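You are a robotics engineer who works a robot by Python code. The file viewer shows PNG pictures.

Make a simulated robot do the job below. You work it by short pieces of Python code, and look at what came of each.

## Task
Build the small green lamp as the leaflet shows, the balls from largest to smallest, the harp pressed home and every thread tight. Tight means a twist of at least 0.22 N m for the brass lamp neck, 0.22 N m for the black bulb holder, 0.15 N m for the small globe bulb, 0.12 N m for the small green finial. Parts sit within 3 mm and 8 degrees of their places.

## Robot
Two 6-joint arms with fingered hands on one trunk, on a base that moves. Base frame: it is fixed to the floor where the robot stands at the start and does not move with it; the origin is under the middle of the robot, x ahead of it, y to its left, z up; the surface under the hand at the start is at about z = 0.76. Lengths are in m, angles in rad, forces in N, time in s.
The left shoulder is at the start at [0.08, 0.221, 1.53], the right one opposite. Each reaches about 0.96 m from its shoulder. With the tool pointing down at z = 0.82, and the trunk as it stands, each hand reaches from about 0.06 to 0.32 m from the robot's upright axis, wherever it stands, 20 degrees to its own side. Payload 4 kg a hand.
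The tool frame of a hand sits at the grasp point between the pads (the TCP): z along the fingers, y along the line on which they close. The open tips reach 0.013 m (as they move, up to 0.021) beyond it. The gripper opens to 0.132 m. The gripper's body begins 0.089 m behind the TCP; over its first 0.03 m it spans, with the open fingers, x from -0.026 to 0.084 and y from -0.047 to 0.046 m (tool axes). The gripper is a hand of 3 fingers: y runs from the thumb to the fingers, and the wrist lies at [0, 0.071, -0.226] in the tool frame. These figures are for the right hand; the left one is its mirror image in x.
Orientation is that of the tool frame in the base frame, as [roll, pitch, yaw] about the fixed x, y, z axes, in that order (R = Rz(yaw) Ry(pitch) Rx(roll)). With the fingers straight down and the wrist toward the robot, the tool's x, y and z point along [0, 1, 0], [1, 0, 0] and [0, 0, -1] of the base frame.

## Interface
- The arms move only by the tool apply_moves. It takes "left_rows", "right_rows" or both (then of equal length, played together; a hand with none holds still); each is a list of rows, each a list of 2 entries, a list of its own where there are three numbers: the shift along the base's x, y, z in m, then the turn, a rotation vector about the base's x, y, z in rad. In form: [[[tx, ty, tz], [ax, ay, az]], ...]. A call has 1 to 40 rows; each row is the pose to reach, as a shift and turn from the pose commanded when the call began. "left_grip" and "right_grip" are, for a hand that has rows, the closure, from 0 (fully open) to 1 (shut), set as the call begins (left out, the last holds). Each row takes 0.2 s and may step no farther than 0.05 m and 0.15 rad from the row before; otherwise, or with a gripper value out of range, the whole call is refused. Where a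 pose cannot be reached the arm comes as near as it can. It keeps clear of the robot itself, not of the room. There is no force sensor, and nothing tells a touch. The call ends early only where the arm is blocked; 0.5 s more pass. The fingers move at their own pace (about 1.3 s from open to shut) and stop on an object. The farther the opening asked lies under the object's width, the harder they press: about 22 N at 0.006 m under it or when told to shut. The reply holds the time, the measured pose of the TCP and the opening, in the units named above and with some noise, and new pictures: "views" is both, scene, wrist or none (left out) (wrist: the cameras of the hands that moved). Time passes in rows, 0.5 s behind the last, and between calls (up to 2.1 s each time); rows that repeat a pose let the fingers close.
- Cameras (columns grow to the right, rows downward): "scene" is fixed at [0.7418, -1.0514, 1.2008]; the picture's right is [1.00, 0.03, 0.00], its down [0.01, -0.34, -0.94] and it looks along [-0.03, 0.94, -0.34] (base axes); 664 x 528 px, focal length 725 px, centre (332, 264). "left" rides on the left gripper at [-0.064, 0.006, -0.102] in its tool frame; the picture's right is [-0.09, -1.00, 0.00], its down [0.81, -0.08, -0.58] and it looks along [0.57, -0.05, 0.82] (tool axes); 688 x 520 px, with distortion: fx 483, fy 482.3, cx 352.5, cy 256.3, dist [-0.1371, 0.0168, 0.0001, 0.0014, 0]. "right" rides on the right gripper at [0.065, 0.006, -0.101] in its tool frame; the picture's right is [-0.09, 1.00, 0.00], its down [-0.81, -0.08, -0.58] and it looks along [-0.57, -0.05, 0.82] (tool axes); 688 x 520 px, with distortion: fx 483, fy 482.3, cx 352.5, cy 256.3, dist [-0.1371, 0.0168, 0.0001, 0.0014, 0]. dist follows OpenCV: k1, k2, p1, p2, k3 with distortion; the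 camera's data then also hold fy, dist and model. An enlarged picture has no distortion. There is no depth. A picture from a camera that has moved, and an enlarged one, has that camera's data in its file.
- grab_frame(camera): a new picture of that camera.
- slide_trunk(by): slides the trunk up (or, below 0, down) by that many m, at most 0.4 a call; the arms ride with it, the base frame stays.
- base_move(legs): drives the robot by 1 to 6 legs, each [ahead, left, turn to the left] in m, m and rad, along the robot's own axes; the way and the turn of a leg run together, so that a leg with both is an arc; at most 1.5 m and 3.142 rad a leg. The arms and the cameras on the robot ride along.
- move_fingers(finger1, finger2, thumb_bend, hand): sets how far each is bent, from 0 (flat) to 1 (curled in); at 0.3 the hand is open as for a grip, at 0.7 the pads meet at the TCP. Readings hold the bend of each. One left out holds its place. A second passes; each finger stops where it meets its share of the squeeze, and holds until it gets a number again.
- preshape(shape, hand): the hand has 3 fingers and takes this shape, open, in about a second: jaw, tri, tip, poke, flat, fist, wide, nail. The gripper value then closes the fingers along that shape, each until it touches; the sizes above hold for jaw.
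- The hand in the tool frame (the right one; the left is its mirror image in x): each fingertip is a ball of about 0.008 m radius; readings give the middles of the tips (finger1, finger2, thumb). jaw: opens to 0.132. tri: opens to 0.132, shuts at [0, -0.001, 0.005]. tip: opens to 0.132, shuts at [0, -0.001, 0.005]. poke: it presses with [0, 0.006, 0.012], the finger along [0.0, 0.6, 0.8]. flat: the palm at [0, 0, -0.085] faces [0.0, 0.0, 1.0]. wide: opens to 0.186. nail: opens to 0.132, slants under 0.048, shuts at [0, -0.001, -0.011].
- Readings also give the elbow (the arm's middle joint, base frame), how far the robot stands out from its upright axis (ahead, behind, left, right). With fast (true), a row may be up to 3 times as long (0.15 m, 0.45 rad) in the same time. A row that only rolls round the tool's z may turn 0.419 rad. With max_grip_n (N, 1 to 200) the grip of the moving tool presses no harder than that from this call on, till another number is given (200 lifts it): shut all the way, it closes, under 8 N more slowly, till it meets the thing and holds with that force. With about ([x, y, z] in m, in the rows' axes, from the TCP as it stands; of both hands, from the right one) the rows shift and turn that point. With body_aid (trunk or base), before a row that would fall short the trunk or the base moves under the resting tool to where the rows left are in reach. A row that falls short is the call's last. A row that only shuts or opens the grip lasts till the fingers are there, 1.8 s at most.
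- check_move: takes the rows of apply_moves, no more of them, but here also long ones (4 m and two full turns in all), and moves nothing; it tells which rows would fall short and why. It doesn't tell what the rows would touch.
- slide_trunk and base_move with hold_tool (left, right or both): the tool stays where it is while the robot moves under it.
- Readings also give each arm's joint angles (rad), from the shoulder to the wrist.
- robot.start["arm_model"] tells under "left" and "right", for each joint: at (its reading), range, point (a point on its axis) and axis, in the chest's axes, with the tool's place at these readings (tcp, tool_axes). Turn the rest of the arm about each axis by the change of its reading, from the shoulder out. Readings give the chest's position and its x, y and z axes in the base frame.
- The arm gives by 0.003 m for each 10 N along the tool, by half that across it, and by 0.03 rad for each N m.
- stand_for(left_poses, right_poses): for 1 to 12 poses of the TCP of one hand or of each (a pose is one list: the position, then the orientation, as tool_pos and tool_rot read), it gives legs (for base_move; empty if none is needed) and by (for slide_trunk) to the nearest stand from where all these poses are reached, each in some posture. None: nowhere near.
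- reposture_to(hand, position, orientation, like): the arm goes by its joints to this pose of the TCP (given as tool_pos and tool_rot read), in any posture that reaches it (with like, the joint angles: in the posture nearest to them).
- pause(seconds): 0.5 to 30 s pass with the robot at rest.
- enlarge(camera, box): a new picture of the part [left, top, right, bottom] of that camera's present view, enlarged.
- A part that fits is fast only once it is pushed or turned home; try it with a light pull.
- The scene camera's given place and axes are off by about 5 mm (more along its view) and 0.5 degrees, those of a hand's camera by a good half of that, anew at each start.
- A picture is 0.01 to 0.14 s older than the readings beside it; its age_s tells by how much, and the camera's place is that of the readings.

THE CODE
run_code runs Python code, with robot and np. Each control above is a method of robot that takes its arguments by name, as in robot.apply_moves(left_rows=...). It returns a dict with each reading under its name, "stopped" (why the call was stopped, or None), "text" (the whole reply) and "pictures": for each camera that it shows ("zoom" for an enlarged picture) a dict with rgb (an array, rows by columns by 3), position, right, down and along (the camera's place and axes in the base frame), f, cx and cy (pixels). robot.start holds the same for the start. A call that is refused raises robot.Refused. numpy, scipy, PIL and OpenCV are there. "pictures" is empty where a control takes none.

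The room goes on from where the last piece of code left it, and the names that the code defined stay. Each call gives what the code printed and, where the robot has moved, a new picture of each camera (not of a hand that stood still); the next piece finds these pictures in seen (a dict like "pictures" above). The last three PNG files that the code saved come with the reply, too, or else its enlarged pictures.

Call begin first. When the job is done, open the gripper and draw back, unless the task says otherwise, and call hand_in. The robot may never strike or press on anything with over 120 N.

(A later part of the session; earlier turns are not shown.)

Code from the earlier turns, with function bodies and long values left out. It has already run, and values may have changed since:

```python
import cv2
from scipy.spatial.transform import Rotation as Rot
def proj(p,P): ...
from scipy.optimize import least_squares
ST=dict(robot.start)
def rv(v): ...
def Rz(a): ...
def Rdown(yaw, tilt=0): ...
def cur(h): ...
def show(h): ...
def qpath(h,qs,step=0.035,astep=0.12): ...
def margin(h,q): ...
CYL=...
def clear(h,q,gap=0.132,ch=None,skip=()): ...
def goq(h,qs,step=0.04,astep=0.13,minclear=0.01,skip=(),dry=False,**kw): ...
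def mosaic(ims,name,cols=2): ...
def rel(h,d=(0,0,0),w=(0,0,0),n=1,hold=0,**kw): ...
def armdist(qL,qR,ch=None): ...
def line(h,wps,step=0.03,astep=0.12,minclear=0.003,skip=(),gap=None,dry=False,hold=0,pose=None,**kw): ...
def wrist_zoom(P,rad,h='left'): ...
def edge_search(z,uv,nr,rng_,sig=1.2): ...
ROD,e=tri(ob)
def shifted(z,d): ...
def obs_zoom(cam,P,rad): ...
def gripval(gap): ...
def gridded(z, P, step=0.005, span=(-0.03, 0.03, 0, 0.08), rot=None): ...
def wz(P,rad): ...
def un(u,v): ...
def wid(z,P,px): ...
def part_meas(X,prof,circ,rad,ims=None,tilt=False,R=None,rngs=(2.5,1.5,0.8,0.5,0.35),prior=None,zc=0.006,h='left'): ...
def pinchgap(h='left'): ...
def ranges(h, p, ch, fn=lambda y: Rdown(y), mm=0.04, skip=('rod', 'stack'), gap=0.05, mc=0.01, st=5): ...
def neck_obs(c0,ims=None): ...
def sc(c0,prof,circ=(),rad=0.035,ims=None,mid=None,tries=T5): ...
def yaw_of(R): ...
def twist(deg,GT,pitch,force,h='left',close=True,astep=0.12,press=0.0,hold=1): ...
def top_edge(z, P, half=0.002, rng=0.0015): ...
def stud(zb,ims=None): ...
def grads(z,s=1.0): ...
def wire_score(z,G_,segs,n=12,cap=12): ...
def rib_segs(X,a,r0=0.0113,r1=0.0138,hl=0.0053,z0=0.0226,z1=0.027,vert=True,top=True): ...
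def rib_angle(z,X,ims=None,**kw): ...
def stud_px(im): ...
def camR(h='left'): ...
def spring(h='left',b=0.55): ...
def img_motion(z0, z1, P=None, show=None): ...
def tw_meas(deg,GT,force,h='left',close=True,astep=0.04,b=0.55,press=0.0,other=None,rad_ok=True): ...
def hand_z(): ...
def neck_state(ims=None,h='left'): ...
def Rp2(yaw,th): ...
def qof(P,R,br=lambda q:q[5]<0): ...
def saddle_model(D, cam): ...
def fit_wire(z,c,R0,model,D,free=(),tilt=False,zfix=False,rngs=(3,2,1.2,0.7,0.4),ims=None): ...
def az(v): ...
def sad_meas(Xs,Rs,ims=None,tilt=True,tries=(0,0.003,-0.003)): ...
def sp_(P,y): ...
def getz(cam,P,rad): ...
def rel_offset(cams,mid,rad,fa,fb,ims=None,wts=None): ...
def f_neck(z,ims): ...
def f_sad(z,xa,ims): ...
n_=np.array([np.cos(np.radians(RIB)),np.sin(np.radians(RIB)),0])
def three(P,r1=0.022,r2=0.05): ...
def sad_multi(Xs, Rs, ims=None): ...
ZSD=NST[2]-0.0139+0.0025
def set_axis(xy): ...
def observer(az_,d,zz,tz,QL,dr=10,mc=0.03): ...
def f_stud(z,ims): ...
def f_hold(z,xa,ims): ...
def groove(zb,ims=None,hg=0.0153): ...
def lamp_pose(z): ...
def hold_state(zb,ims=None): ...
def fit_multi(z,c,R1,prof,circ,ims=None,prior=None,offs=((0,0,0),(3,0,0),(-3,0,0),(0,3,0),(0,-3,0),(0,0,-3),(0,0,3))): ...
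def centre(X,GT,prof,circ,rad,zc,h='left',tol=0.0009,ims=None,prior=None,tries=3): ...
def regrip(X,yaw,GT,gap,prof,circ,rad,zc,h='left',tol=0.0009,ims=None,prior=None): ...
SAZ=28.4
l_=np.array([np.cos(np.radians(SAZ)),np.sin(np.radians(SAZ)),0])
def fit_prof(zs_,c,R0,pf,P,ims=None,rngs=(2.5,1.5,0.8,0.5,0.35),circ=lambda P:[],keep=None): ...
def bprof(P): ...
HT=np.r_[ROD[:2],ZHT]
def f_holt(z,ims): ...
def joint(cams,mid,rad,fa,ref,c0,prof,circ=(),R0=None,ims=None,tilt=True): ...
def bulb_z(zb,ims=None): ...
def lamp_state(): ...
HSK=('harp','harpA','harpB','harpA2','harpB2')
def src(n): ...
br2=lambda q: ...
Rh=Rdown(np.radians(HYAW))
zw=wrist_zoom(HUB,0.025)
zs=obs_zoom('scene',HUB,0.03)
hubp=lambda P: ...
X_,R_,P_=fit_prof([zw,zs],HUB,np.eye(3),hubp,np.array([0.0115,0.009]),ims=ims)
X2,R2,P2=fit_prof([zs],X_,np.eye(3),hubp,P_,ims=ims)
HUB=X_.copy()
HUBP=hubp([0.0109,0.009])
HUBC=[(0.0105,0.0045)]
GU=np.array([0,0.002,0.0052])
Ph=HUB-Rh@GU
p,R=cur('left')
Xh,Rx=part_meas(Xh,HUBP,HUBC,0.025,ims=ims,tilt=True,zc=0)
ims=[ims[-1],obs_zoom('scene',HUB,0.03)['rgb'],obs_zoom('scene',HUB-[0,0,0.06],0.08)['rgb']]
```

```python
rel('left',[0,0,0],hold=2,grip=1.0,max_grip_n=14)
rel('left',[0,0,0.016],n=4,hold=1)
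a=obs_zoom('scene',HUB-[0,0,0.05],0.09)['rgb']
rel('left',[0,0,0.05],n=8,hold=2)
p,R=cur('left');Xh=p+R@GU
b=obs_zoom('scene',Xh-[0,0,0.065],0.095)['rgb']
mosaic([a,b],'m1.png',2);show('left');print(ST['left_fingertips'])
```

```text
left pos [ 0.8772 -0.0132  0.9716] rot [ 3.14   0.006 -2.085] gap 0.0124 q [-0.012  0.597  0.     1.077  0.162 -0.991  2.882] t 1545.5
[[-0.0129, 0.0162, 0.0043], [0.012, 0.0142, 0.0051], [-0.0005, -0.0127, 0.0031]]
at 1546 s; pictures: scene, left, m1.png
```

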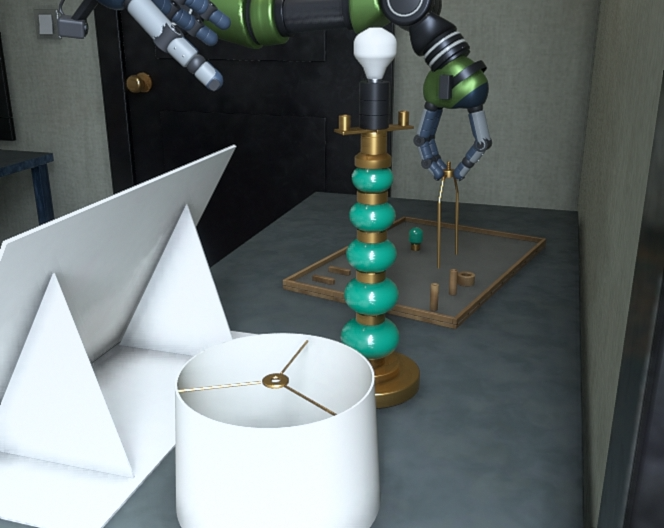

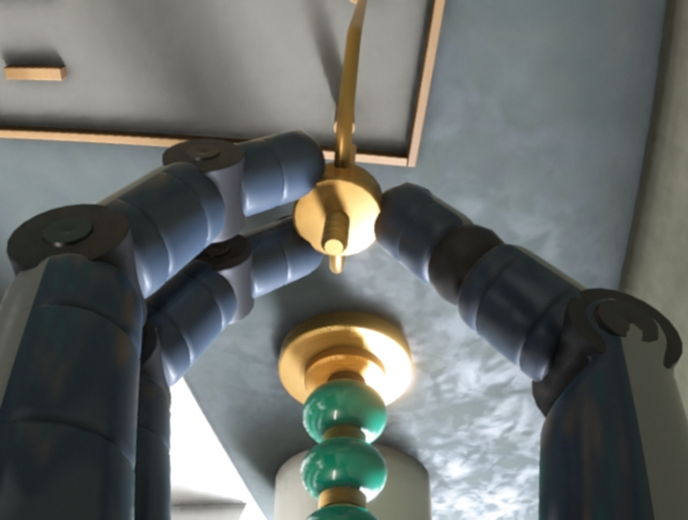

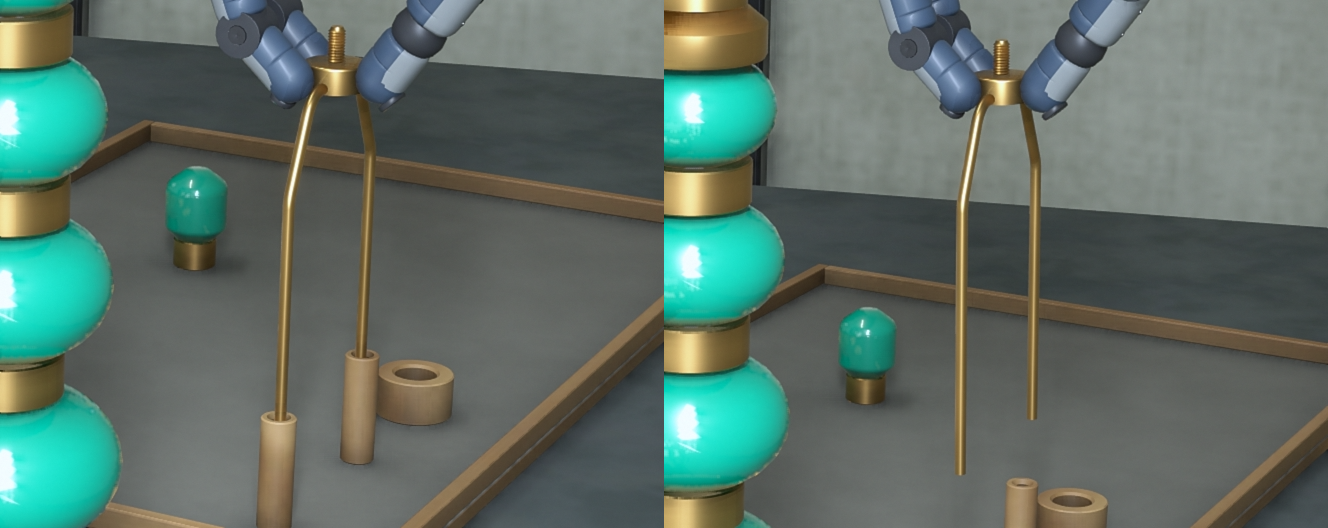

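```python
for k in HSK: CYL.pop(k)
CYL['tubeA']=[0.8579,-0.0437,0.007,0.807];CYL['tubeB']=[0.8935,0.0183,0.007,0.807]
print(l_,n_,SAZ,ZSD)
RL=Rdown(np.radians(118.0));print(RL.round(3))
ZSL=ZSD+0.0146
PL=np.r_[ROD[:2],ZSL+0.02+0.1337]-RL@GU
nn=np.array([-np.sin(np.radians(28)),np.cos(np.radians(28)),0])
wps=[(np.array([0.87,-0.02,1.1]),Rdown(np.radians(118))),(np.array([0.84,-0.05,1.24]),Rdown(np.radians(105))),(PL+nn*0.12,Rdown(np.radians(110))),(PL+nn*0.06,RL),(PL,RL),(PL-[0,0,0.04],RL)]
for P_,R_ in wps:
    q=qof(P_,R_,br2);print(P_.round(3),None if q is None else (q.round(2),round(margin('left',q),2),clear('left',q,0.02),armdist(q,ST['right_joint angles'])))
line('left',wps[:4],dry=True)
```

```text
[0.8796 0.4756 0.    ] [-0.5563  0.831   0.    ] 28.4 1.0685035574087376
[[-0.883 -0.469  0.   ]
 [-0.469  0.883  0.   ]
 [ 0.     0.    -1.   ]]
[ 0.87 -0.02  1.1 ] (array([ 0.03,  0.71,  0.  ,  1.24,  0.5 , -1.45,  2.38]), np.float64(0.55), (0.131, 'wall'), np.float64(0.2531129856427041))
[ 0.84 -0.05  1.24] (array([-0.01,  0.86,  0.  ,  1.4 ,  0.59, -1.8 ,  2.41]), np.float64(0.21), (0.142, 'wall'), np.float64(0.2561286500850506))
[ 0.704 -0.154  1.242] (array([-0.29,  0.69,  0.  ,  1.77,  0.41, -1.84,  2.74]), np.float64(0.16), (0.094, 'bulbL'), np.float64(0.11295811032385314))
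[ 0.732 -0.207  1.242] (array([-0.36,  0.78,  0.  ,  1.57,  0.28, -1.7 ,  2.83]), np.float64(0.17), (0.061, 'bulbL'), np.float64(0.12086836590749209))
[ 0.76  -0.26   1.242] (array([-0.4 ,  0.91,  0.  ,  1.3 ,  0.25, -1.56,  2.83]), np.float64(0.17), (0.058, 'bulbL'), np.float64(0.14468474467527778))
[ 0.76  -0.26   1.202] (array([-0.4 ,  0.85,  0.  ,  1.29,  0.25, -1.49,  2.81]), np.float64(0.19), (0.018, 'bulbL'), np.float64(0.13167277422275794))
line 19 clear (0.062, 'bulbL') margin 0.16 arms 0.112
at 1546 s; pictures: none, as the robot has not moved
```

```python
line('left',wps[:4],step=0.02,astep=0.08,hold=2)
p,R=cur('left');Xh=p+R@GU
mid=Xh-[0,0,0.09]
zs=obs_zoom('scene',mid,0.075);zr=obs_zoom('right',mid+[0,0,0.02],0.09)
mosaic([zs['rgb'],np.rot90(zr['rgb'],2)],'m1.png',2);show('left')
```

```text
line 28 clear (0.062, 'bulbL') margin 0.16 arms 0.112
left pos [ 0.7312 -0.2093  1.2433] rot [ 3.14  -0.003 -2.657] gap 0.0109 q [-0.365  0.784  0.     1.583  0.279 -1.71   2.84 ] t 1551.8
at 1552 s; pictures: scene, left, m1.png
```

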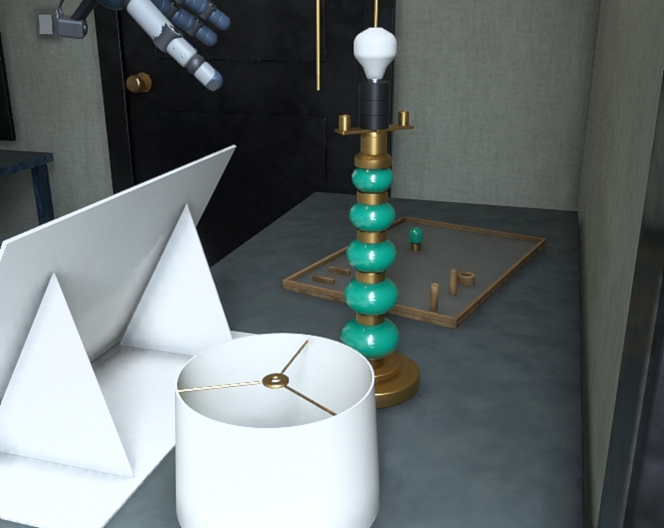

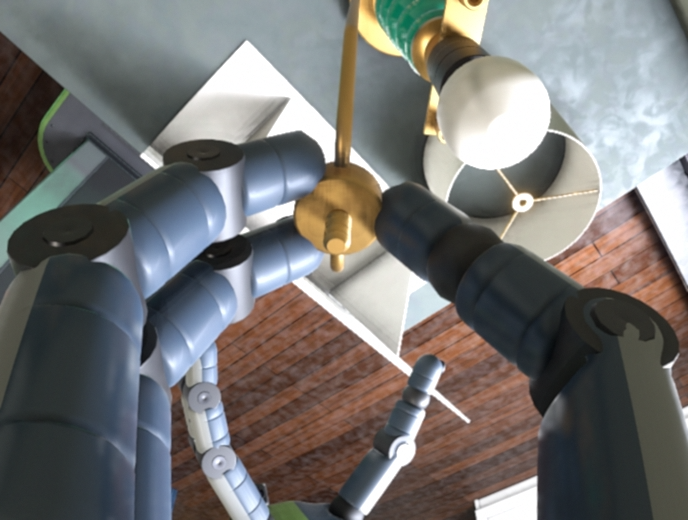

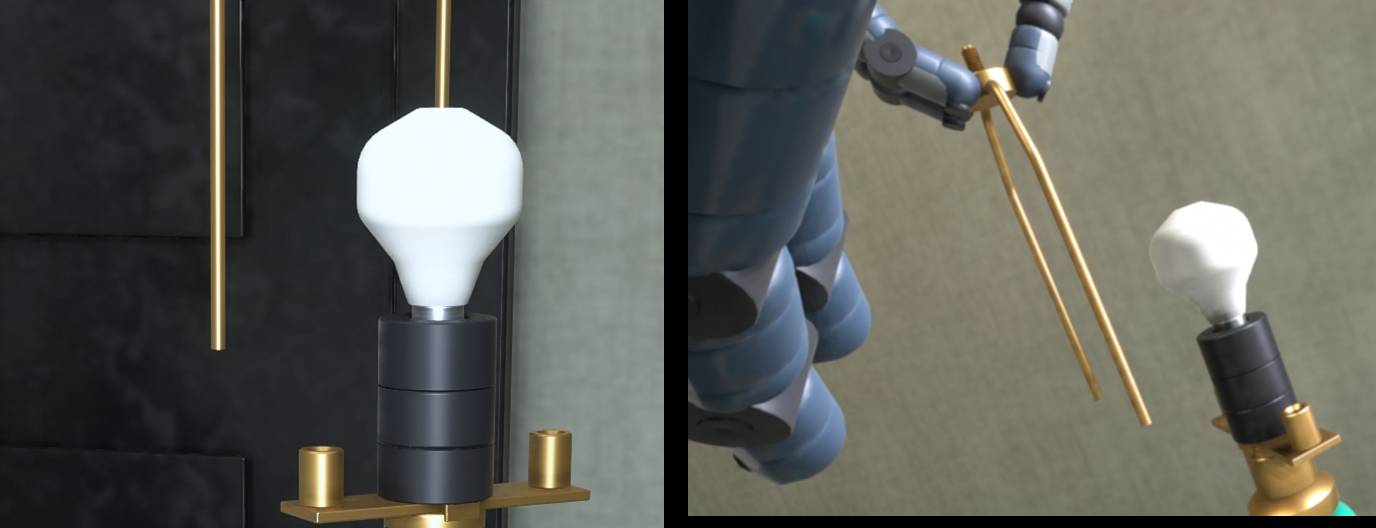

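```python
QLs=[np.array(ST['left_joint angles']),qof(PL,RL,br2),qof(PL-[0,0,0.04],RL,br2)]
for az_ in (155,162,168,172):
  for d in (0.22,0.26,0.3):
    for zz in (1.14,1.18):
        o=observer(az_,d,zz,1.13,QLs)
        if o: print(az_,d,zz,[(a,b.round(2).tolist(),c,e) for a,b,c,e in o[:1]])
```

```text
155 0.22 1.14 [(100, [-0.75, 0.27, 0.0, 1.28, -2.13, -1.54, -1.51], (0.04, 'board'), np.float64(0.041))]
155 0.22 1.18 [(-50, [-0.2, -0.17, 0.0, 2.02, 0.67, -0.85, -0.04], (0.054, 'board'), np.float64(0.05))]
155 0.26 1.14 [(-120, [-0.44, -0.08, 0.0, 2.22, -0.34, -1.53, -0.36], (0.042, 'board'), np.float64(0.058))]
155 0.26 1.18 [(-40, [-0.27, -0.28, 0.0, 2.04, 0.81, -0.61, -0.07], (0.055, 'board'), np.float64(0.083))]
155 0.3 1.14 [(-20, [-0.42, -0.32, 0.0, 1.8, 2.25, -0.34, -1.38], (0.038, 'board'), np.float64(0.101))]
155 0.3 1.18 [(30, [-0.74, -0.17, 0.0, 1.68, -2.58, -0.77, -2.14], (0.064, 'board'), np.float64(0.073))]
162 0.22 1.14 [(-140, [-0.39, 0.05, 0.0, 2.12, -0.49, -1.6, -0.74], (0.06, 'slB'), np.float64(0.046))]
162 0.22 1.18 [(-50, [-0.08, -0.15, 0.0, 2.0, 0.87, -1.01, -0.25], (0.054, 'board'), np.float64(0.057))]
162 0.26 1.14 [(-140, [-0.44, -0.04, 0.0, 2.22, -0.52, -1.62, -0.7], (0.059, 'board'), np.float64(0.055))]
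162 0.26 1.18 [(-40, [-0.12, -0.27, 0.0, 2.04, 1.05, -0.84, -0.32], (0.055, 'board'), np.float64(0.092))]
162 0.3 1.14 [(-150, [-0.58, -0.1, 0.0, 2.29, -0.73, -1.71, -0.75], (0.055, 'board'), np.float64(0.044))]
162 0.3 1.18 [(-20, [-0.24, -0.38, 0.0, 1.99, 1.58, -0.56, -0.6], (0.071, 'board'), np.float64(0.105))]
168 0.22 1.14 [(-140, [-0.31, 0.04, 0.0, 2.14, -0.39, -1.54, -0.88], (0.058, 'slB'), np.float64(0.051))]
168 0.22 1.18 [(-50, [0.02, -0.11, 0.0, 1.96, 0.98, -1.16, -0.38], (0.053, 'board'), np.float64(0.061))]
168 0.26 1.14 [(-150, [-0.42, -0.04, 0.0, 2.23, -0.58, -1.58, -0.92], (0.072, 'board'), np.float64(0.064))]
168 0.26 1.18 [(-140, [-0.33, 0.06, 0.0, 2.27, -0.38, -1.83, -0.96], (0.076, 'board'), np.float64(0.061))]
168 0.3 1.14 [(-160, [-0.54, -0.12, 0.0, 2.3, -0.78, -1.62, -0.95], (0.067, 'board'), np.float64(0.058))]
168 0.3 1.18 [(-150, [-0.44, -0.02, 0.0, 2.37, -0.58, -1.84, -1.04], (0.078, 'board'), np.float64(0.07))]
172 0.22 1.14 [(-150, [-0.32, 0.04, 0.0, 2.14, -0.48, -1.51, -1.03], (0.062, 'slB'), np.float64(0.062))]
172 0.22 1.18 [(-50, [0.07, -0.08, 0.0, 1.93, 1.04, -1.26, -0.45], (0.053, 'board'), np.float64(0.063))]
172 0.26 1.14 [(-150, [-0.35, -0.06, 0.0, 2.25, -0.5, -1.52, -1.02], (0.075, 'board'), np.float64(0.085))]
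172 0.26 1.18 [(-150, [-0.33, 0.07, 0.0, 2.27, -0.48, -1.79, -1.15], (0.089, 'board'), np.float64(0.07))]
172 0.3 1.14 [(-160, [-0.46, -0.15, 0.0, 2.33, -0.7, -1.54, -1.04], (0.068, 'board'), np.float64(0.081))]
172 0.3 1.18 [(-150, [-0.36, -0.03, 0.0, 2.39, -0.5, -1.79, -1.13], (0.079, 'board'), np.float64(0.089))]
at 1552 s; pictures: none, as the robot has not moved
```

```python
o=observer(168,0.26,1.16,1.14,QLs);print([(a,b.round(2).tolist(),c,e) for a,b,c,e in o[:4]])
qo=[x for x in o if x[0]<=-130][0][1]
Q=qpath('right',[qo],0.04,0.13);print(min(armdist(ST['left_joint angles'],q) for q in Q))
goq('right',[qo])
line('left',[(PL+nn*0.025,RL)],step=0.012,hold=2)
p,R=cur('left');Xh=p+R@GU
mid=Xh-[0,0,0.1]
zs=obs_zoom('scene',mid,0.075);zr=obs_zoom('right',mid+[0,0,0.02],0.09)
mosaic([zs['rgb'],np.rot90(zr['rgb'],2)],'m1.png',2);show('left')
```

```text
[(-140, [-0.34, -0.02, 0.0, 2.27, -0.4, -1.65, -0.9], (0.074, 'board'), np.float64(0.067)), (-150, [-0.41, 0.0, 0.0, 2.26, -0.57, -1.67, -0.98], (0.084, 'board'), np.float64(0.061)), (-130, [-0.27, -0.04, 0.0, 2.28, -0.22, -1.61, -0.82], (0.066, 'board'), np.float64(0.06)), (-120, [-0.2, -0.07, 0.0, 2.27, -0.05, -1.56, -0.75], (0.059, 'board'), np.float64(0.056))]
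0.0668552863040408
rows 4 clear (0.075, 'board') margin 0.223
right pos [ 0.6312 -0.2269  1.1467] rot [2.276 0.685 2.301] gap 0.1318 q [-0.337 -0.014  0.     2.271 -0.393 -1.648 -0.894] t 1553.2
line 3 clear (0.059, 'bulbL') margin 0.17 arms 0.075
left pos [ 0.7492 -0.2376  1.2407] rot [ 3.137 -0.004 -2.649] gap 0.0109 q [-0.386  0.852  0.     1.44   0.26  -1.637  2.841] t 1554.3
at 1554 s; pictures: scene, right, left, m1.png
```

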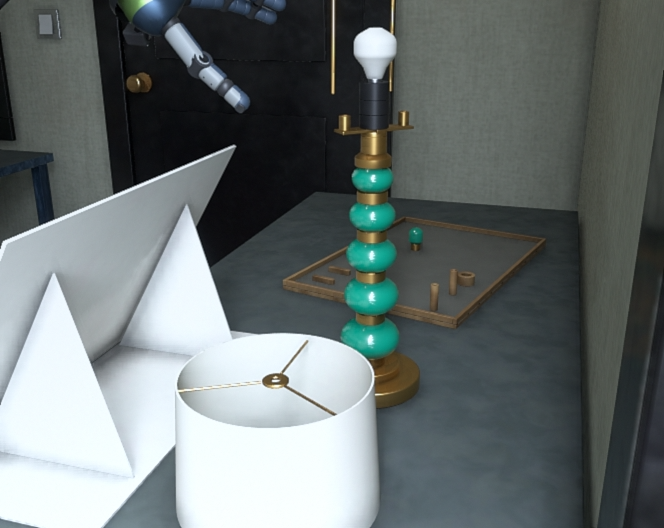

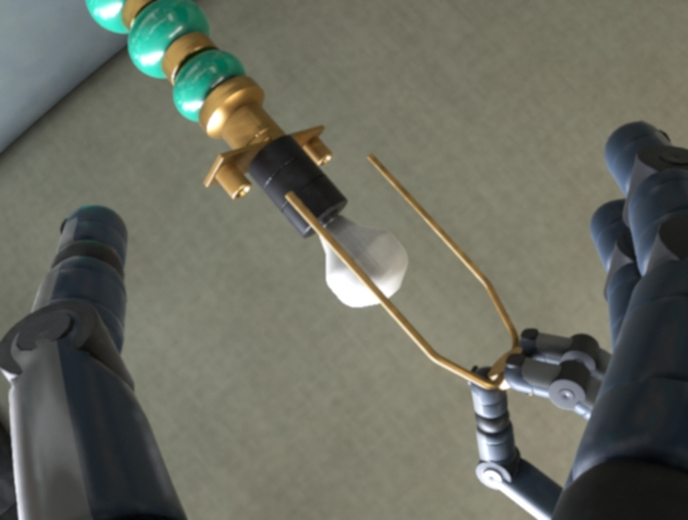

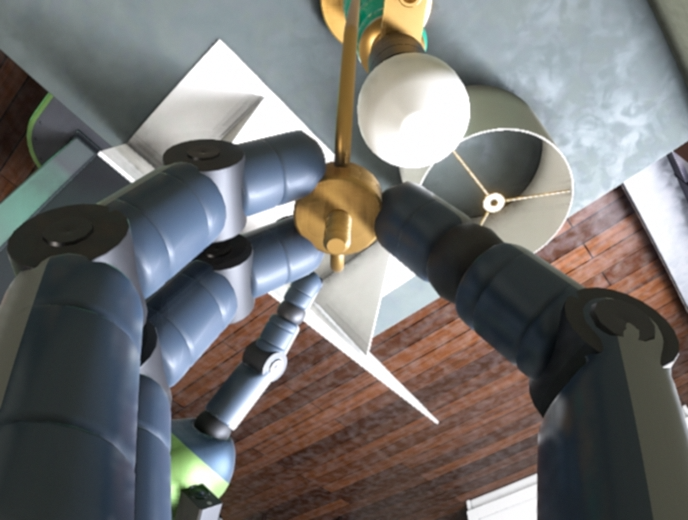

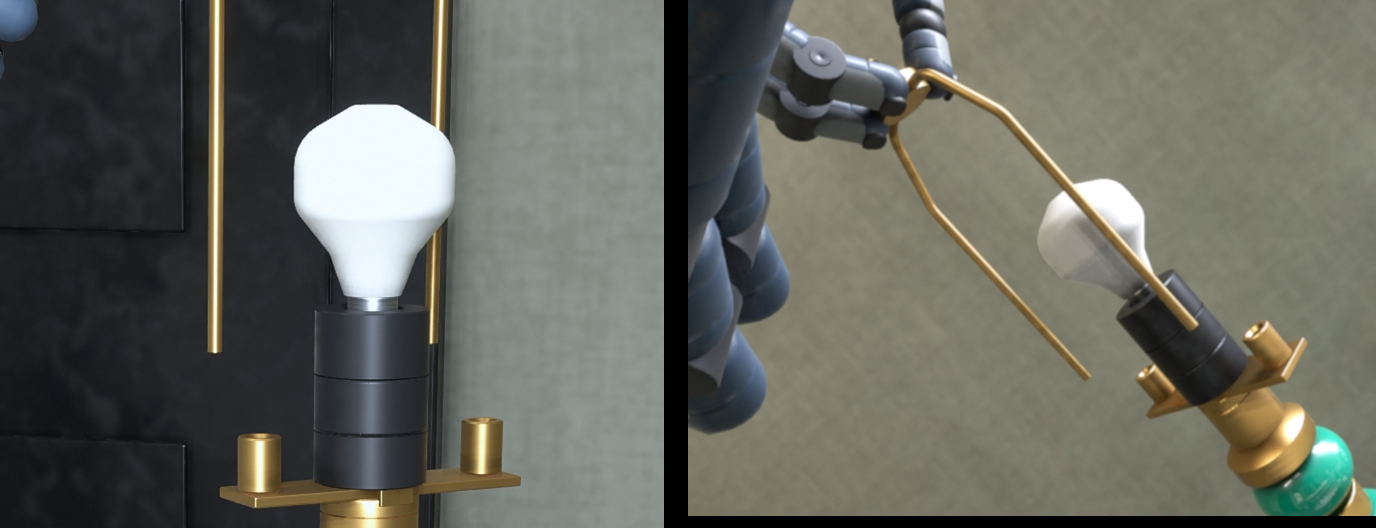

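```python
def harp_model(D,cam):
    s,r=D;P=[];T=[]
    for k in(1,-1):
        d=cam[:2]-[k*s,0];d=d/np.linalg.norm(d);n=np.array([-d[1],d[0]])
        for j in(1,-1):
            for zz in np.linspace(0.001,0.09,36): P.append(np.r_[[k*s,0]+j*r*n,zz]);T.append([0,0,1])
        for a in np.linspace(-0.7,0.7,8):
            e=np.cos(a)*d+np.sin(a)*n;P.append(np.r_[[k*s,0]+(r-0.0001)*e,0]);T.append([-e[1],e[0],0])
    return np.array(P),np.array(T)
def fit_wires(zs_,c,R0,model,D,free=(),rngs=(3,2,1.2,0.7,0.4),ims=None,keep=None,tiltw=1):
    D=np.array(D,float);free=list(free);x=np.r_[c,0,0,0,D[free]];c0=np.array(c,float)
    RR=lambda x:rv(x[3:6]*30)@R0
    def DD(x): d=D.copy();d[free]=x[6:];return d
    for rg in rngs:
        E=[]
        for z in zs_:
            cam=RR(x).T@(z['position']-x[:3]);P,T=model(DD(x),cam);W=x[:3]+P@RR(x).T;uv=proj(z,W);d=proj(z,W+1e-4*T@RR(x).T)-uv;d/=np.linalg.norm(d,axis=1)[:,None];N=np.c_[d[:,1],-d[:,0]]
            s_=((x[:3]-z['position'])@z['along'])/z['f']*1000;H_,W_=z['rgb'].shape[:2];ins=(uv[:,0]>5)&(uv[:,0]<W_-5)&(uv[:,1]>5)&(uv[:,1]<H_-5)
            e,w=edge_search(z,uv,N,max(2.5,rg/s_));w=np.clip(w/0.35,0,1)*ins
            if keep: w=w*keep(W)
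            E.append((z,cam,N,e,w,s_))
        def f(x):
            r=[((proj(z,x[:3]+model(DD(x),cam)[0]@RR(x).T)-e)*N).sum(1)*s_*w for z,cam,N,e,w,s_ in E]
            return np.r_[np.concatenate(r),x[3:5]*tiltw,x[5],(x[:3]-c0)*5,(x[6:]-D[free])*30]
        x=least_squares(f,x,x_scale=0.001,loss='cauchy',f_scale=max(rg/6,0.08)).x
    gs=[]
    for z,cam,N,e,w,s_ in E:
        uv=proj(z,x[:3]+model(DD(x),cam)[0]@RR(x).T);good=(np.abs(((uv-e)*N).sum(1))*s_<0.25)&(w>0.4);gs.append(round(float(good.mean()),2))
        if ims is not None:
            im=z['rgb'].copy()
            for u_,g_ in zip(uv,good): cv2.circle(im,(int(u_[0]),int(u_[1])),1,(0,0,255) if g_ else (255,0,0),-1)
            ims.append(np.ascontiguousarray(np.rot90(im,2)) if np.array(z['down'])[2]>0 else im)
    return x[:3],RR(x),DD(x),gs
def sleeves_model(D,cam):
    s,r=D;P=[];T=[]
    for k in(1,-1):
        d=cam[:2]-[k*s,0];d=d/np.linalg.norm(d);n=np.array([-d[1],d[0]])
        for j in(1,-1):
            for zz in np.linspace(-0.001,-0.012,10): P.append(np.r_[[k*s,0]+j*r*n,zz]);T.append([0,0,1])
        for a in np.linspace(np.pi-1.3,np.pi+1.3,14):
            e=np.cos(a)*d+np.sin(a)*n;P.append(np.r_[[k*s,0]+(r-0.0004)*e,0]);T.append([-e[1],e[0],0])
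    return np.array(P),np.array(T)
def anch(cam,P,rad):
    z=obs_zoom(cam,P,rad);xa,g=f_holt(z,None);print(cam,g,((xa-HT)*1000).round(1),end=' ');return shifted(z,HT-xa)
print(HT)
mid=np.r_[ROD[:2],1.125]+nn*0.01
ZZ=[anch('scene',mid,0.062),anch('right',mid,0.07)]
ims=[]
CS_,RS_,DS_,g=fit_wires(ZZ,np.r_[ROD[:2],ZSL]+0.0008*l_,Rz(np.radians(28)),sleeves_model,[0.036,0.0058],free=(0,1),ims=ims,rngs=(2,1.2,0.7,0.4),tiltw=300)
print('\nsleeves',CS_,np.degrees(np.arctan2(RS_[1,0],RS_[0,0])),RS_[:,2],DS_,g)
# leg tips by their pixels
for z in ZZ: print(z['rgb'].shape)
mosaic(ims,'m1.png',2)
```

```text
[ 0.7593 -0.2585  1.1165]
scene 0.52 [-0.4 -0.8 -2.2] right 0.53 [-0.2 -0.2 -1.9] 
sleeves [ 0.7601 -0.2586  1.0845] 27.416933706729157 [ 0.0018 -0.0009  1.    ] [0.0359 0.0058] [0.88, 0.79]
(528, 664, 3)
(516, 688, 3)
at 1554 s; pictures: m1.png
```

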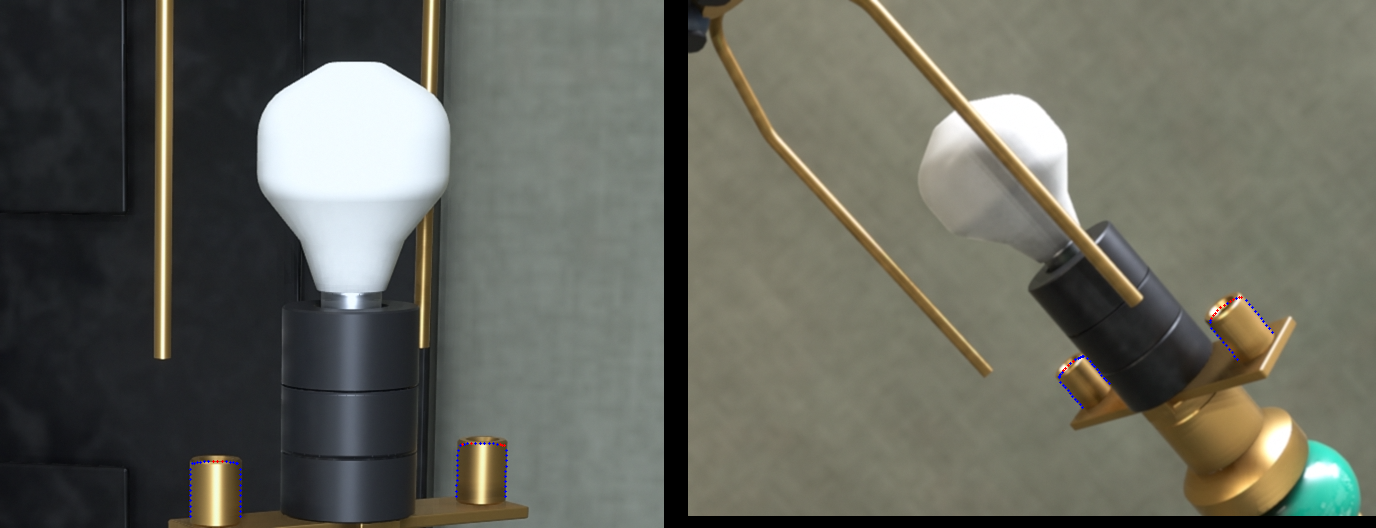

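```python
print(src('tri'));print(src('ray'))
def tri2(zs_,uvs):
    A=[];b=[]
    for z,(u,v) in zip(zs_,uvs):
        d=np.array(z['along'])+(u-z['cx'])/z['f']*np.array(z['right'])+(v-z['cy'])/z['f']*np.array(z['down']);d/=np.linalg.norm(d);M=np.eye(3)-np.outer(d,d);A.append(M);b.append(M@z['position'])
    A=np.vstack(A);b=np.concatenate(b);x=np.linalg.lstsq(A,b,rcond=None)[0];return x,np.abs(A@x-b).max()
tB,e1=tri2(ZZ,[(163,358),(240,213)]);tA,e2=tri2(ZZ,[(425,347),(388,142)]);print(tA,tB,e1,e2,np.linalg.norm(tA-tB))
p,R=cur('left');Xh=p+R@GU
ex=(tA-tB)/np.linalg.norm(tA-tB);ez=Xh-(tA+tB)/2;print(np.linalg.norm(ez));ez-=ex*(ez@ex);ez/=np.linalg.norm(ez);RH=np.c_[ex,np.cross(ez,ex),ez]
ims=[]
CS_,RS_,DS_,g=fit_wires(ZZ,CS_+[0,0,0.0012],RS_,sleeves_model,[0.036,0.0058],ims=ims,rngs=(0.7,0.4),tiltw=300);print('sleeves',CS_,np.degrees(np.arctan2(RS_[1,0],RS_[0,0])),RS_[:,2],DS_,g)
CH,RH,DH,g=fit_wires(ZZ,(tA+tB)/2,RH,harp_model,[0.036,0.0018],free=(0,1),ims=ims,rngs=(1.5,1,0.7,0.4))
print('harp',CH,np.degrees(np.arctan2(RH[1,0],RH[0,0])),RH[:,2],DH,g)
mosaic(ims,'m1.png',2)
```

```text
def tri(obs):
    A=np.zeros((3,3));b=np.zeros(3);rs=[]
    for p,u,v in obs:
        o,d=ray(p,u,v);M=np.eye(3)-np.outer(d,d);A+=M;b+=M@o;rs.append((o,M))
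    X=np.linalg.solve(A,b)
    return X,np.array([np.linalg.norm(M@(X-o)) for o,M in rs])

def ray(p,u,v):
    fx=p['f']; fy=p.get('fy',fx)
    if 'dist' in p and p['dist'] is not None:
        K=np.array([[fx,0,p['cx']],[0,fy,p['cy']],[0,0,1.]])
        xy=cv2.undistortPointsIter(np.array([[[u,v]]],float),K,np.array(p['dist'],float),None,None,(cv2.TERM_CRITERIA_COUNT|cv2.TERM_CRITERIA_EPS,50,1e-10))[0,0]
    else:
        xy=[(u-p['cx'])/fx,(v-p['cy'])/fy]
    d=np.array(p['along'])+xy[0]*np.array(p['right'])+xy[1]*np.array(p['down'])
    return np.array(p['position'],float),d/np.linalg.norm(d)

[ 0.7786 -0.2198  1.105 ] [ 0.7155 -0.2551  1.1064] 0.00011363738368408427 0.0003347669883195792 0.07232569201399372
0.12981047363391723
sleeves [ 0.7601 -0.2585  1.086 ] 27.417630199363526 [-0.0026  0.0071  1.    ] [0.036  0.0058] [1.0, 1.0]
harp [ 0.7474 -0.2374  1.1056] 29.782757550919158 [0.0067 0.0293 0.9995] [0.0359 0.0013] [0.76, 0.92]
at 1554 s; pictures: m1.png
```

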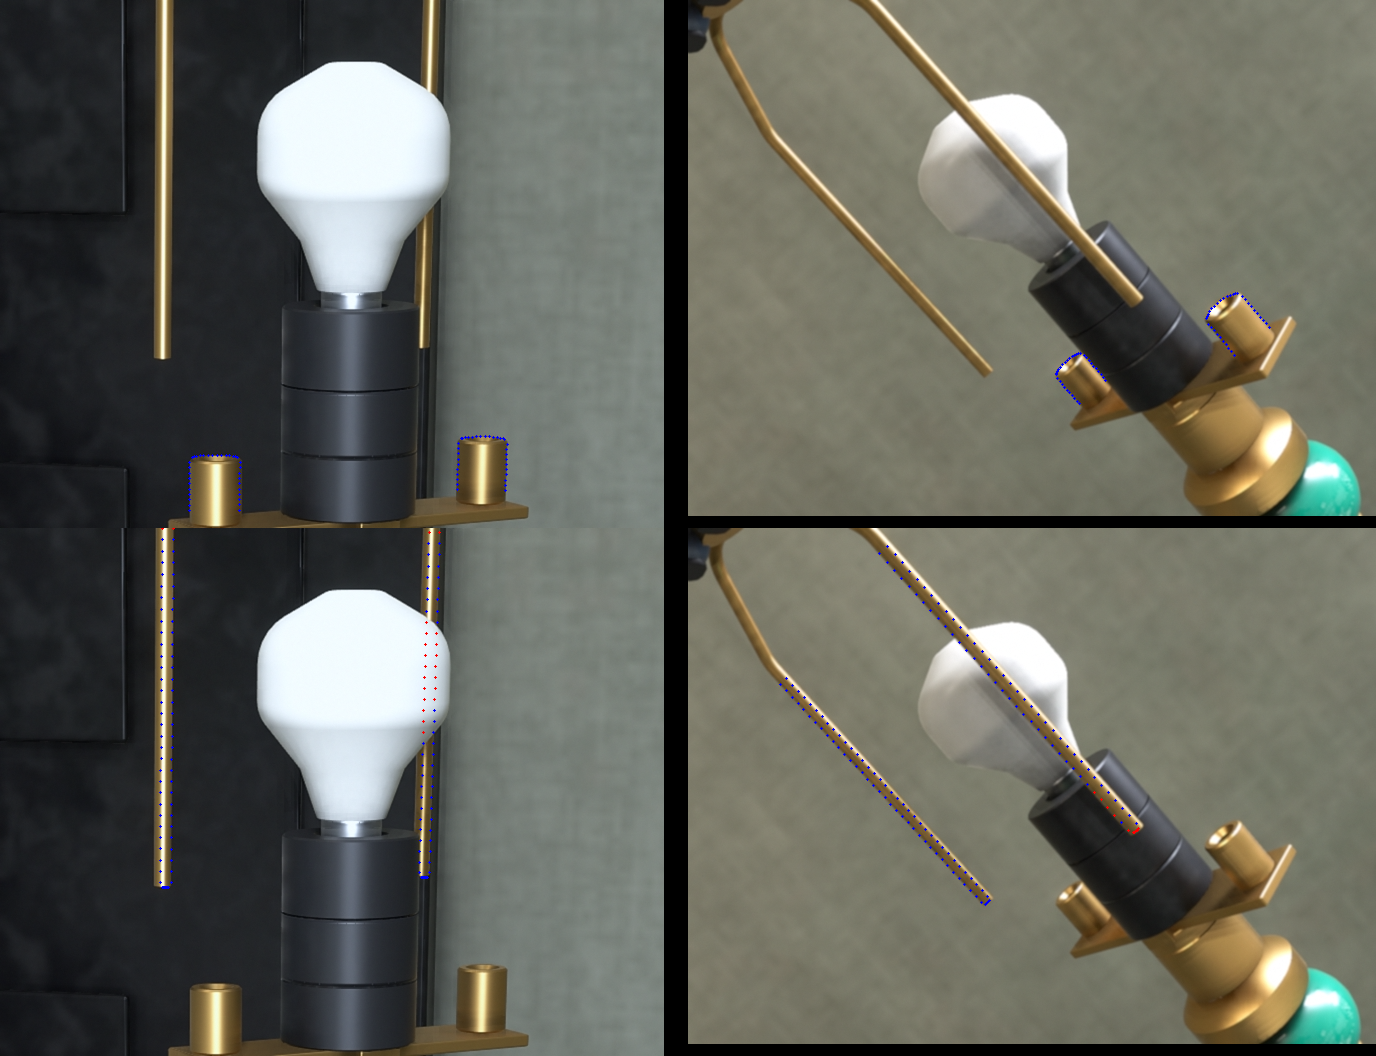

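```python
CSL=np.array([0.7601,-0.2585,1.0838]);RSL=Rz(np.radians(27.4))
def shift_fit(z,c,R0,model,D,tries=((0,0),(0,0.001),(0,-0.001)),rngs=(1.2,0.7,0.4)):
    best=None
    for du,dz in tries:
        x=c+np.array([0,0,dz])
        for rg in rngs:
            P,T=model(D,R0.T@(z['position']-x));W=x+P@R0.T;uv=proj(z,W);d=proj(z,W+1e-4*T@R0.T)-uv;d/=np.linalg.norm(d,axis=1)[:,None];N=np.c_[d[:,1],-d[:,0]]
            s_=((x-z['position'])@z['along'])/z['f']*1000;e,w=edge_search(z,uv,N,max(2.5,rg/s_));w=np.clip(w/0.35,0,1)
            a=least_squares(lambda a:((uv+a/s_-e)*N).sum(1)*s_*w,[0,0.],loss='cauchy',f_scale=max(rg/6,0.08)).x
            x=x+(a[0]*np.array(z['right'])+a[1]*np.array(z['down']))/1000
        uv=proj(z,x+P@R0.T);g=((np.abs(((uv-e)*N).sum(1))*s_<0.25)&(w>0.4)).mean()
        if best is None or g>best[1]: best=(x,round(float(g),2))
    return best
def sl_views(mid,r1=0.062,r2=0.07):
    out=[]
    for cam,rad in(('scene',r1),('right',r2)):
        z=obs_zoom(cam,mid,rad);x,g=shift_fit(z,CSL,RSL,sleeves_model,[0.036,0.0058]);print(cam,g,((x-CSL)*1000).round(1),end=' ');out.append(shifted(z,CSL-x))
    print();return out
def harp_meas(C0,R0,ims=None,mid=None,keep=None):
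    ZZ=sl_views(np.r_[ROD[:2],1.125] if mid is None else mid);best=None
    for d in([0,0,0],[0.001,0,0],[-0.001,0,0],[0,0.001,0],[0,-0.001,0]):
        im=[];C,Rr,_,g=fit_wires(ZZ,C0+d,R0,harp_model,[0.036,0.002],ims=im,rngs=(1.0,0.7,0.45),keep=keep)
        if best is None or sum(g)>sum(best[2]): best=(C,Rr,g,im)
    C,Rr,g,im=best
    if ims is not None: ims+=im
    tips=[RSL.T@(C+k*0.036*Rr[:,0]-CSL-k*0.036*RSL[:,0])*1000 for k in(1,-1)]
    print('harp',C.round(4),'az %.1f'%np.degrees(np.arctan2(Rr[1,0],Rr[0,0])),'lean deg',np.degrees(RSL.T@Rr[:,2])[:2].round(2),g,'tips',np.round(tips,1).tolist());return C,Rr
ims=[];CH,RH=harp_meas((tA+tB)/2-[0,0,0.0022],RH,ims)
mosaic(ims,'m1.png',2)
```

```text
scene 1.0 [-0.3 -0.1 -0.2] right 0.99 [-0.  -0.2  0.3] 
harp [ 0.7467 -0.2376  1.1036] az 29.7 lean deg [1.05 1.16] [0.74, 0.97] tips [[-2.4, 26.2, 19.1], [-2.3, 23.2, 20.5]]
at 1554 s; pictures: m1.png
```

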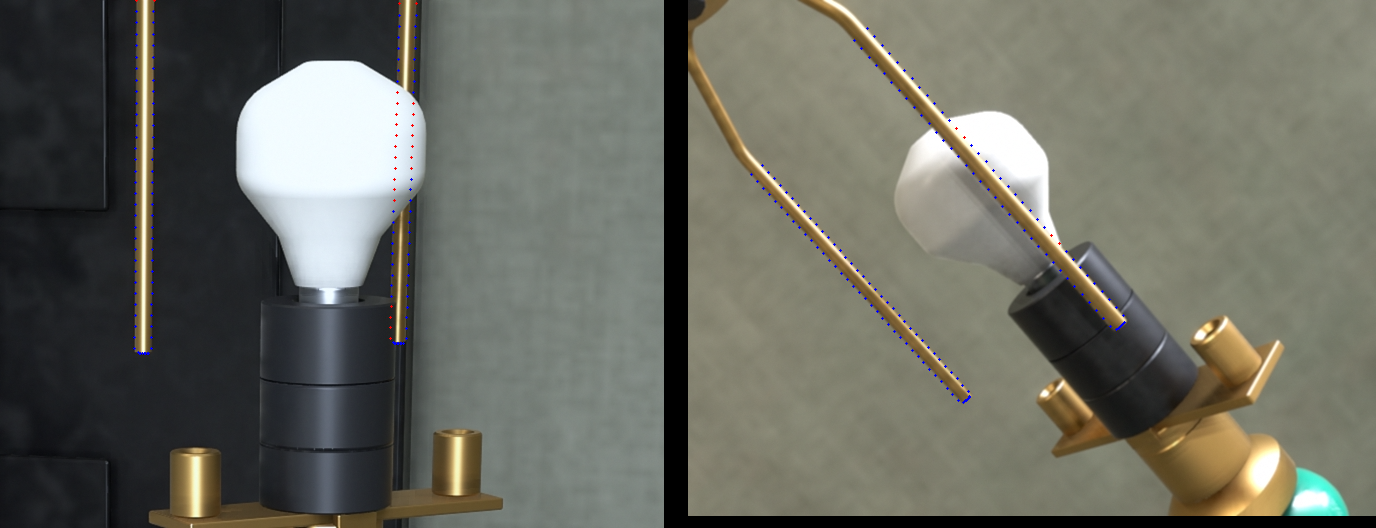

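```python
def harp_to(C,Rr,Ct,Rt=None,gain=1.0,hold=2,n=None,**kw):
    Rt=RSL if Rt is None else Rt
    p,R=cur('left');w=Rot.from_matrix(Rt@Rr.T).as_rotvec()*gain;d=np.array(Ct)-C;d[:2]*=gain
    n=n or max(1,int(np.ceil(max(np.linalg.norm(d)/0.008,np.linalg.norm(w)/0.03))))
    rel('left',d,w,n=n,hold=hold,about=(C-p).tolist(),**kw)
    p2,R2=cur('left');return p2+R2@R.T@(C-p),R2@R.T@Rr
CH,RH=harp_to(CH,RH,CSL+[0,0,0.018])
CH,RH=harp_meas(CH,RH)
CH,RH=harp_to(CH,RH,CSL+[0,0,0.007])
ims=[];CH,RH=harp_meas(CH,RH,ims)
mosaic(ims,'m1.png',2)
```

```text
scene 1.0 [-0.4 -0.1 -0.2] right 0.99 [-0.1 -0.3  0.5] 
harp [ 0.7612 -0.2589  1.1019] az 27.1 lean deg [-0.15  0.21] [0.9, 0.91] tips [[0.8, -1.1, 18.2], [0.8, -0.7, 18.0]]
scene 1.0 [-0.4 -0.1 -0.2] right 1.0 [-0.1 -0.2  0.5] 
harp [ 0.7607 -0.2577  1.0913] az 27.6 lean deg [0.25 0.06] [1.0, 0.95] tips [[0.9, 0.6, 7.4], [0.9, 0.3, 7.7]]
at 1557 s; pictures: scene, left, m1.png
```

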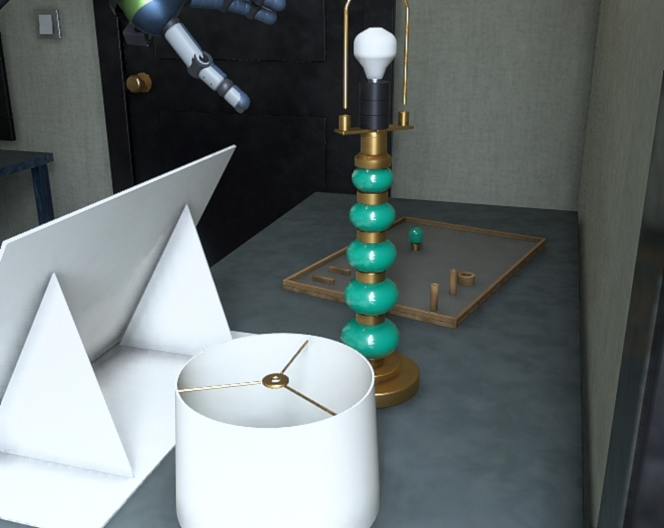

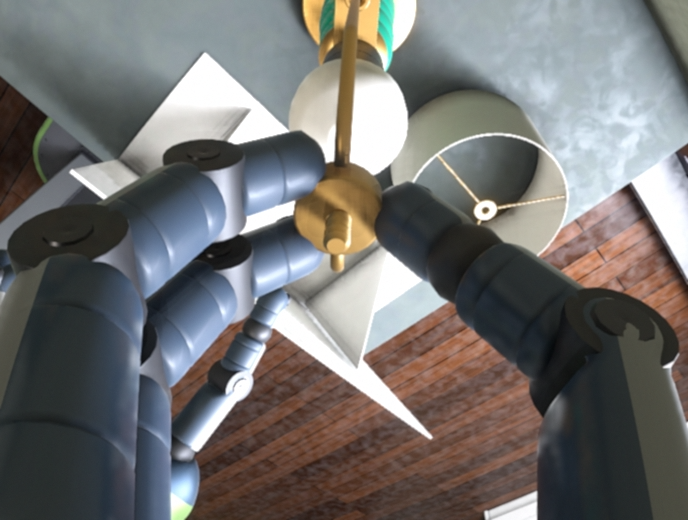

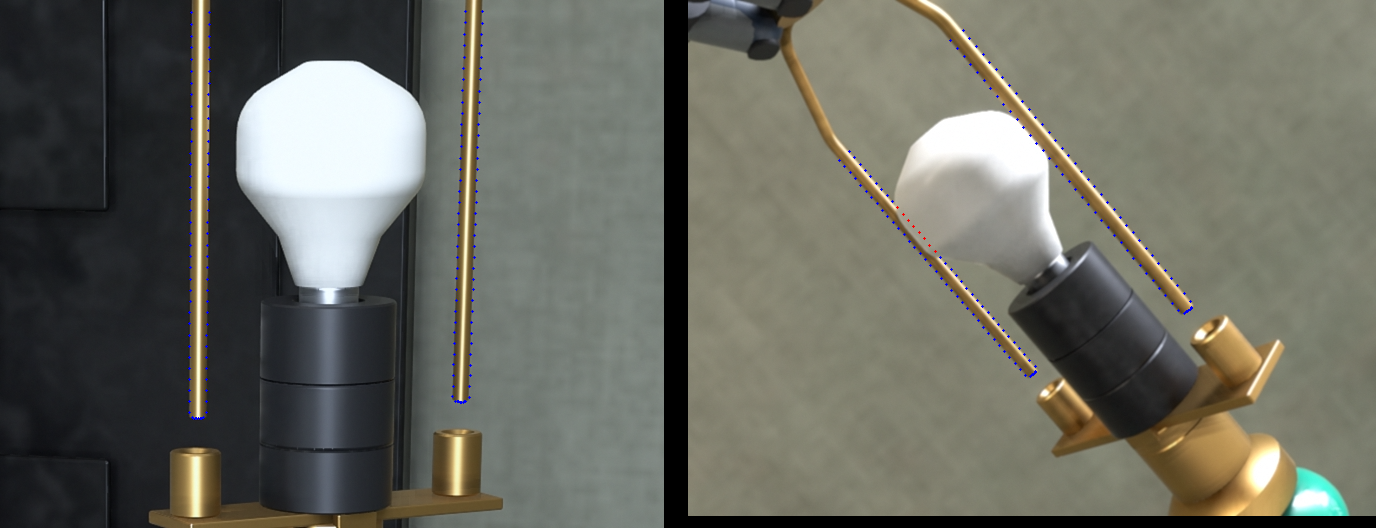

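```python
def harp_model2(D,cam,z0=0.001):
    s,r,zk,sl=D;P=[];T=[]
    if z0<0.002: P,T=map(list,harp_model([s,r],cam))
    for k in(1,-1):
        segs=[(np.array([k*s,0,zk])+np.array([-k*sl,0,1])*0.003,np.array([k*s,0,zk])+np.array([-k*sl,0,1])*0.02,18)]
        if z0>=0.002: segs.append((np.array([k*s,0,z0]),np.array([k*s,0,0.09]),30))
        for a,b,n in segs:
            t=(b-a)/np.linalg.norm(b-a)
            for f in np.linspace(0,1,n):
                c=a+(b-a)*f;nr=np.cross(t,cam-c);nr/=np.linalg.norm(nr)
                for j in(1,-1): P.append(c+j*r*nr);T.append(t)
    return np.array(P),np.array(T)
ZZ=sl_views(np.r_[ROD[:2],1.14],0.075,0.09)
best=None
for zk in(0.092,0.095,0.098):
  for sl in(0.7,0.85):
    im=[];C,Rr,D,g=fit_wires(ZZ[1:],CH,RH,harp_model2,[0.036,0.002,zk,sl],free=(2,3),ims=im,rngs=(1.5,1.0,0.7,0.45));print(D,g,(C-CH)*1000)
    if best is None or sum(g)>sum(best[0]): best=(g,D,im)
mosaic(best[2]+[ZZ[0]['rgb']],'m1.png',2)
```

```text
scene 0.91 [-0.4  0.2 -0.3] right 1.0 [-0.  -0.3  0.3] 
[0.036  0.002  0.1043 0.8692] [0.74] [15.2989 -3.3324 -4.0349]
[0.036  0.002  0.1025 0.8506] [0.72] [15.4918 -3.3821 -4.0877]
[0.036  0.002  0.1019 0.4748] [0.87] [23.148  -5.0794 -6.1937]
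[0.036  0.002  0.1042 0.8501] [0.75] [15.3467 -3.3506 -4.0482]
[0.036  0.002  0.1004 0.5004] [0.97] [10.5889 -2.3225 -2.6877]
[0.036  0.002  0.1048 0.8509] [0.77] [14.6104 -3.2152 -3.8405]
at 1557 s; pictures: m1.png
```

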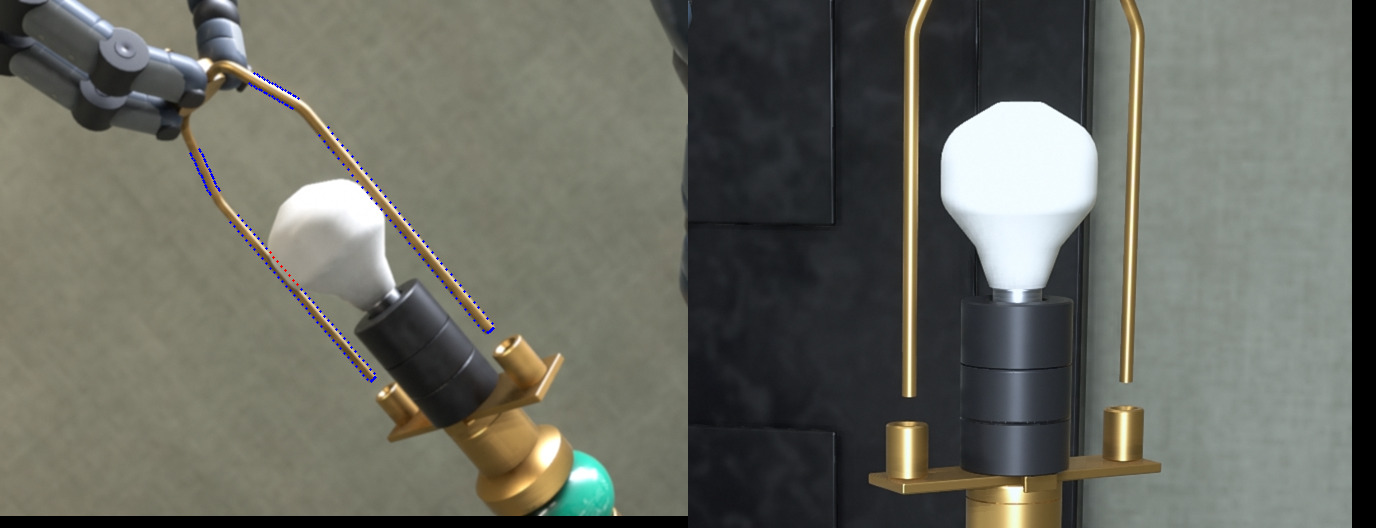

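```python
im=[];C,Rr,DH,g=fit_wires(ZZ,CH,RH,harp_model2,[0.036,0.002,0.099,0.5],free=(2,3),ims=im,rngs=(1.0,0.7,0.45));print(DH,g,(C-CH)*1000)
def harp_meas(C0,R0,ims=None,hid=False):
    ZZ=sl_views(np.r_[ROD[:2],1.137],0.073,0.085);best=None
    mod=(lambda D,c:harp_model2(D,c,0.018)) if hid else harp_model2
    for d in([0,0,0],[0.001,0,0],[-0.001,0,0],[0,0.001,0],[0,-0.001,0],[0,0,0.002],[0,0,-0.002],[0,0,0.004]):
        im=[];C,Rr,_,g=fit_wires(ZZ,C0+d,R0,mod,DH,ims=im,rngs=(1.0,0.7,0.45))
        if best is None or sum(g)>sum(best[2]): best=(C,Rr,g,im)
    C,Rr,g,im=best
    if ims is not None: ims+=im
    tips=[RSL.T@(C+k*0.036*Rr[:,0]-CSL-k*0.036*RSL[:,0])*1000 for k in(1,-1)]
    print('harp',C.round(4),'az %.1f'%np.degrees(np.arctan2(Rr[1,0],Rr[0,0])),'lean deg',np.degrees(RSL.T@Rr[:,2])[:2].round(2),g,'tips',np.round(tips,1).tolist(),'tcp z %.4f'%cur('left')[0][2]);return C,Rr
CH,RH=harp_meas(CH,RH,hid=True)
CH,RH=harp_to(CH,RH,CSL+[0,0,0.002],gain=0.7)
ims=[];CH,RH=harp_meas(CH,RH,ims)
mosaic(ims,'m1.png',2)
```

```text
[0.036  0.002  0.0982 0.5654] [0.71, 0.87] [ 0.0276 -0.0845  0.1588]
scene 0.99 [-0.4 -0.1 -0.2] right 1.0 [-0.  -0.2  0.4] 
harp [ 0.7607 -0.2578  1.0914] az 27.6 lean deg [0.29 0.13] [0.66, 0.89] tips [[0.8, 0.5, 7.4], [0.8, 0.3, 7.7]] tcp z 1.2294
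scene 0.94 [-0.4  0.2 -0.3] right 0.99 [-0.1 -0.3  0.3] 
harp [ 0.7596 -0.2581  1.0857] az 27.5 lean deg [0.23 0.1 ] [0.74, 0.84] tips [[-0.3, 0.6, 1.7], [-0.3, 0.5, 2.0]] tcp z 1.2234
at 1557 s; pictures: scene, left, m1.png
```

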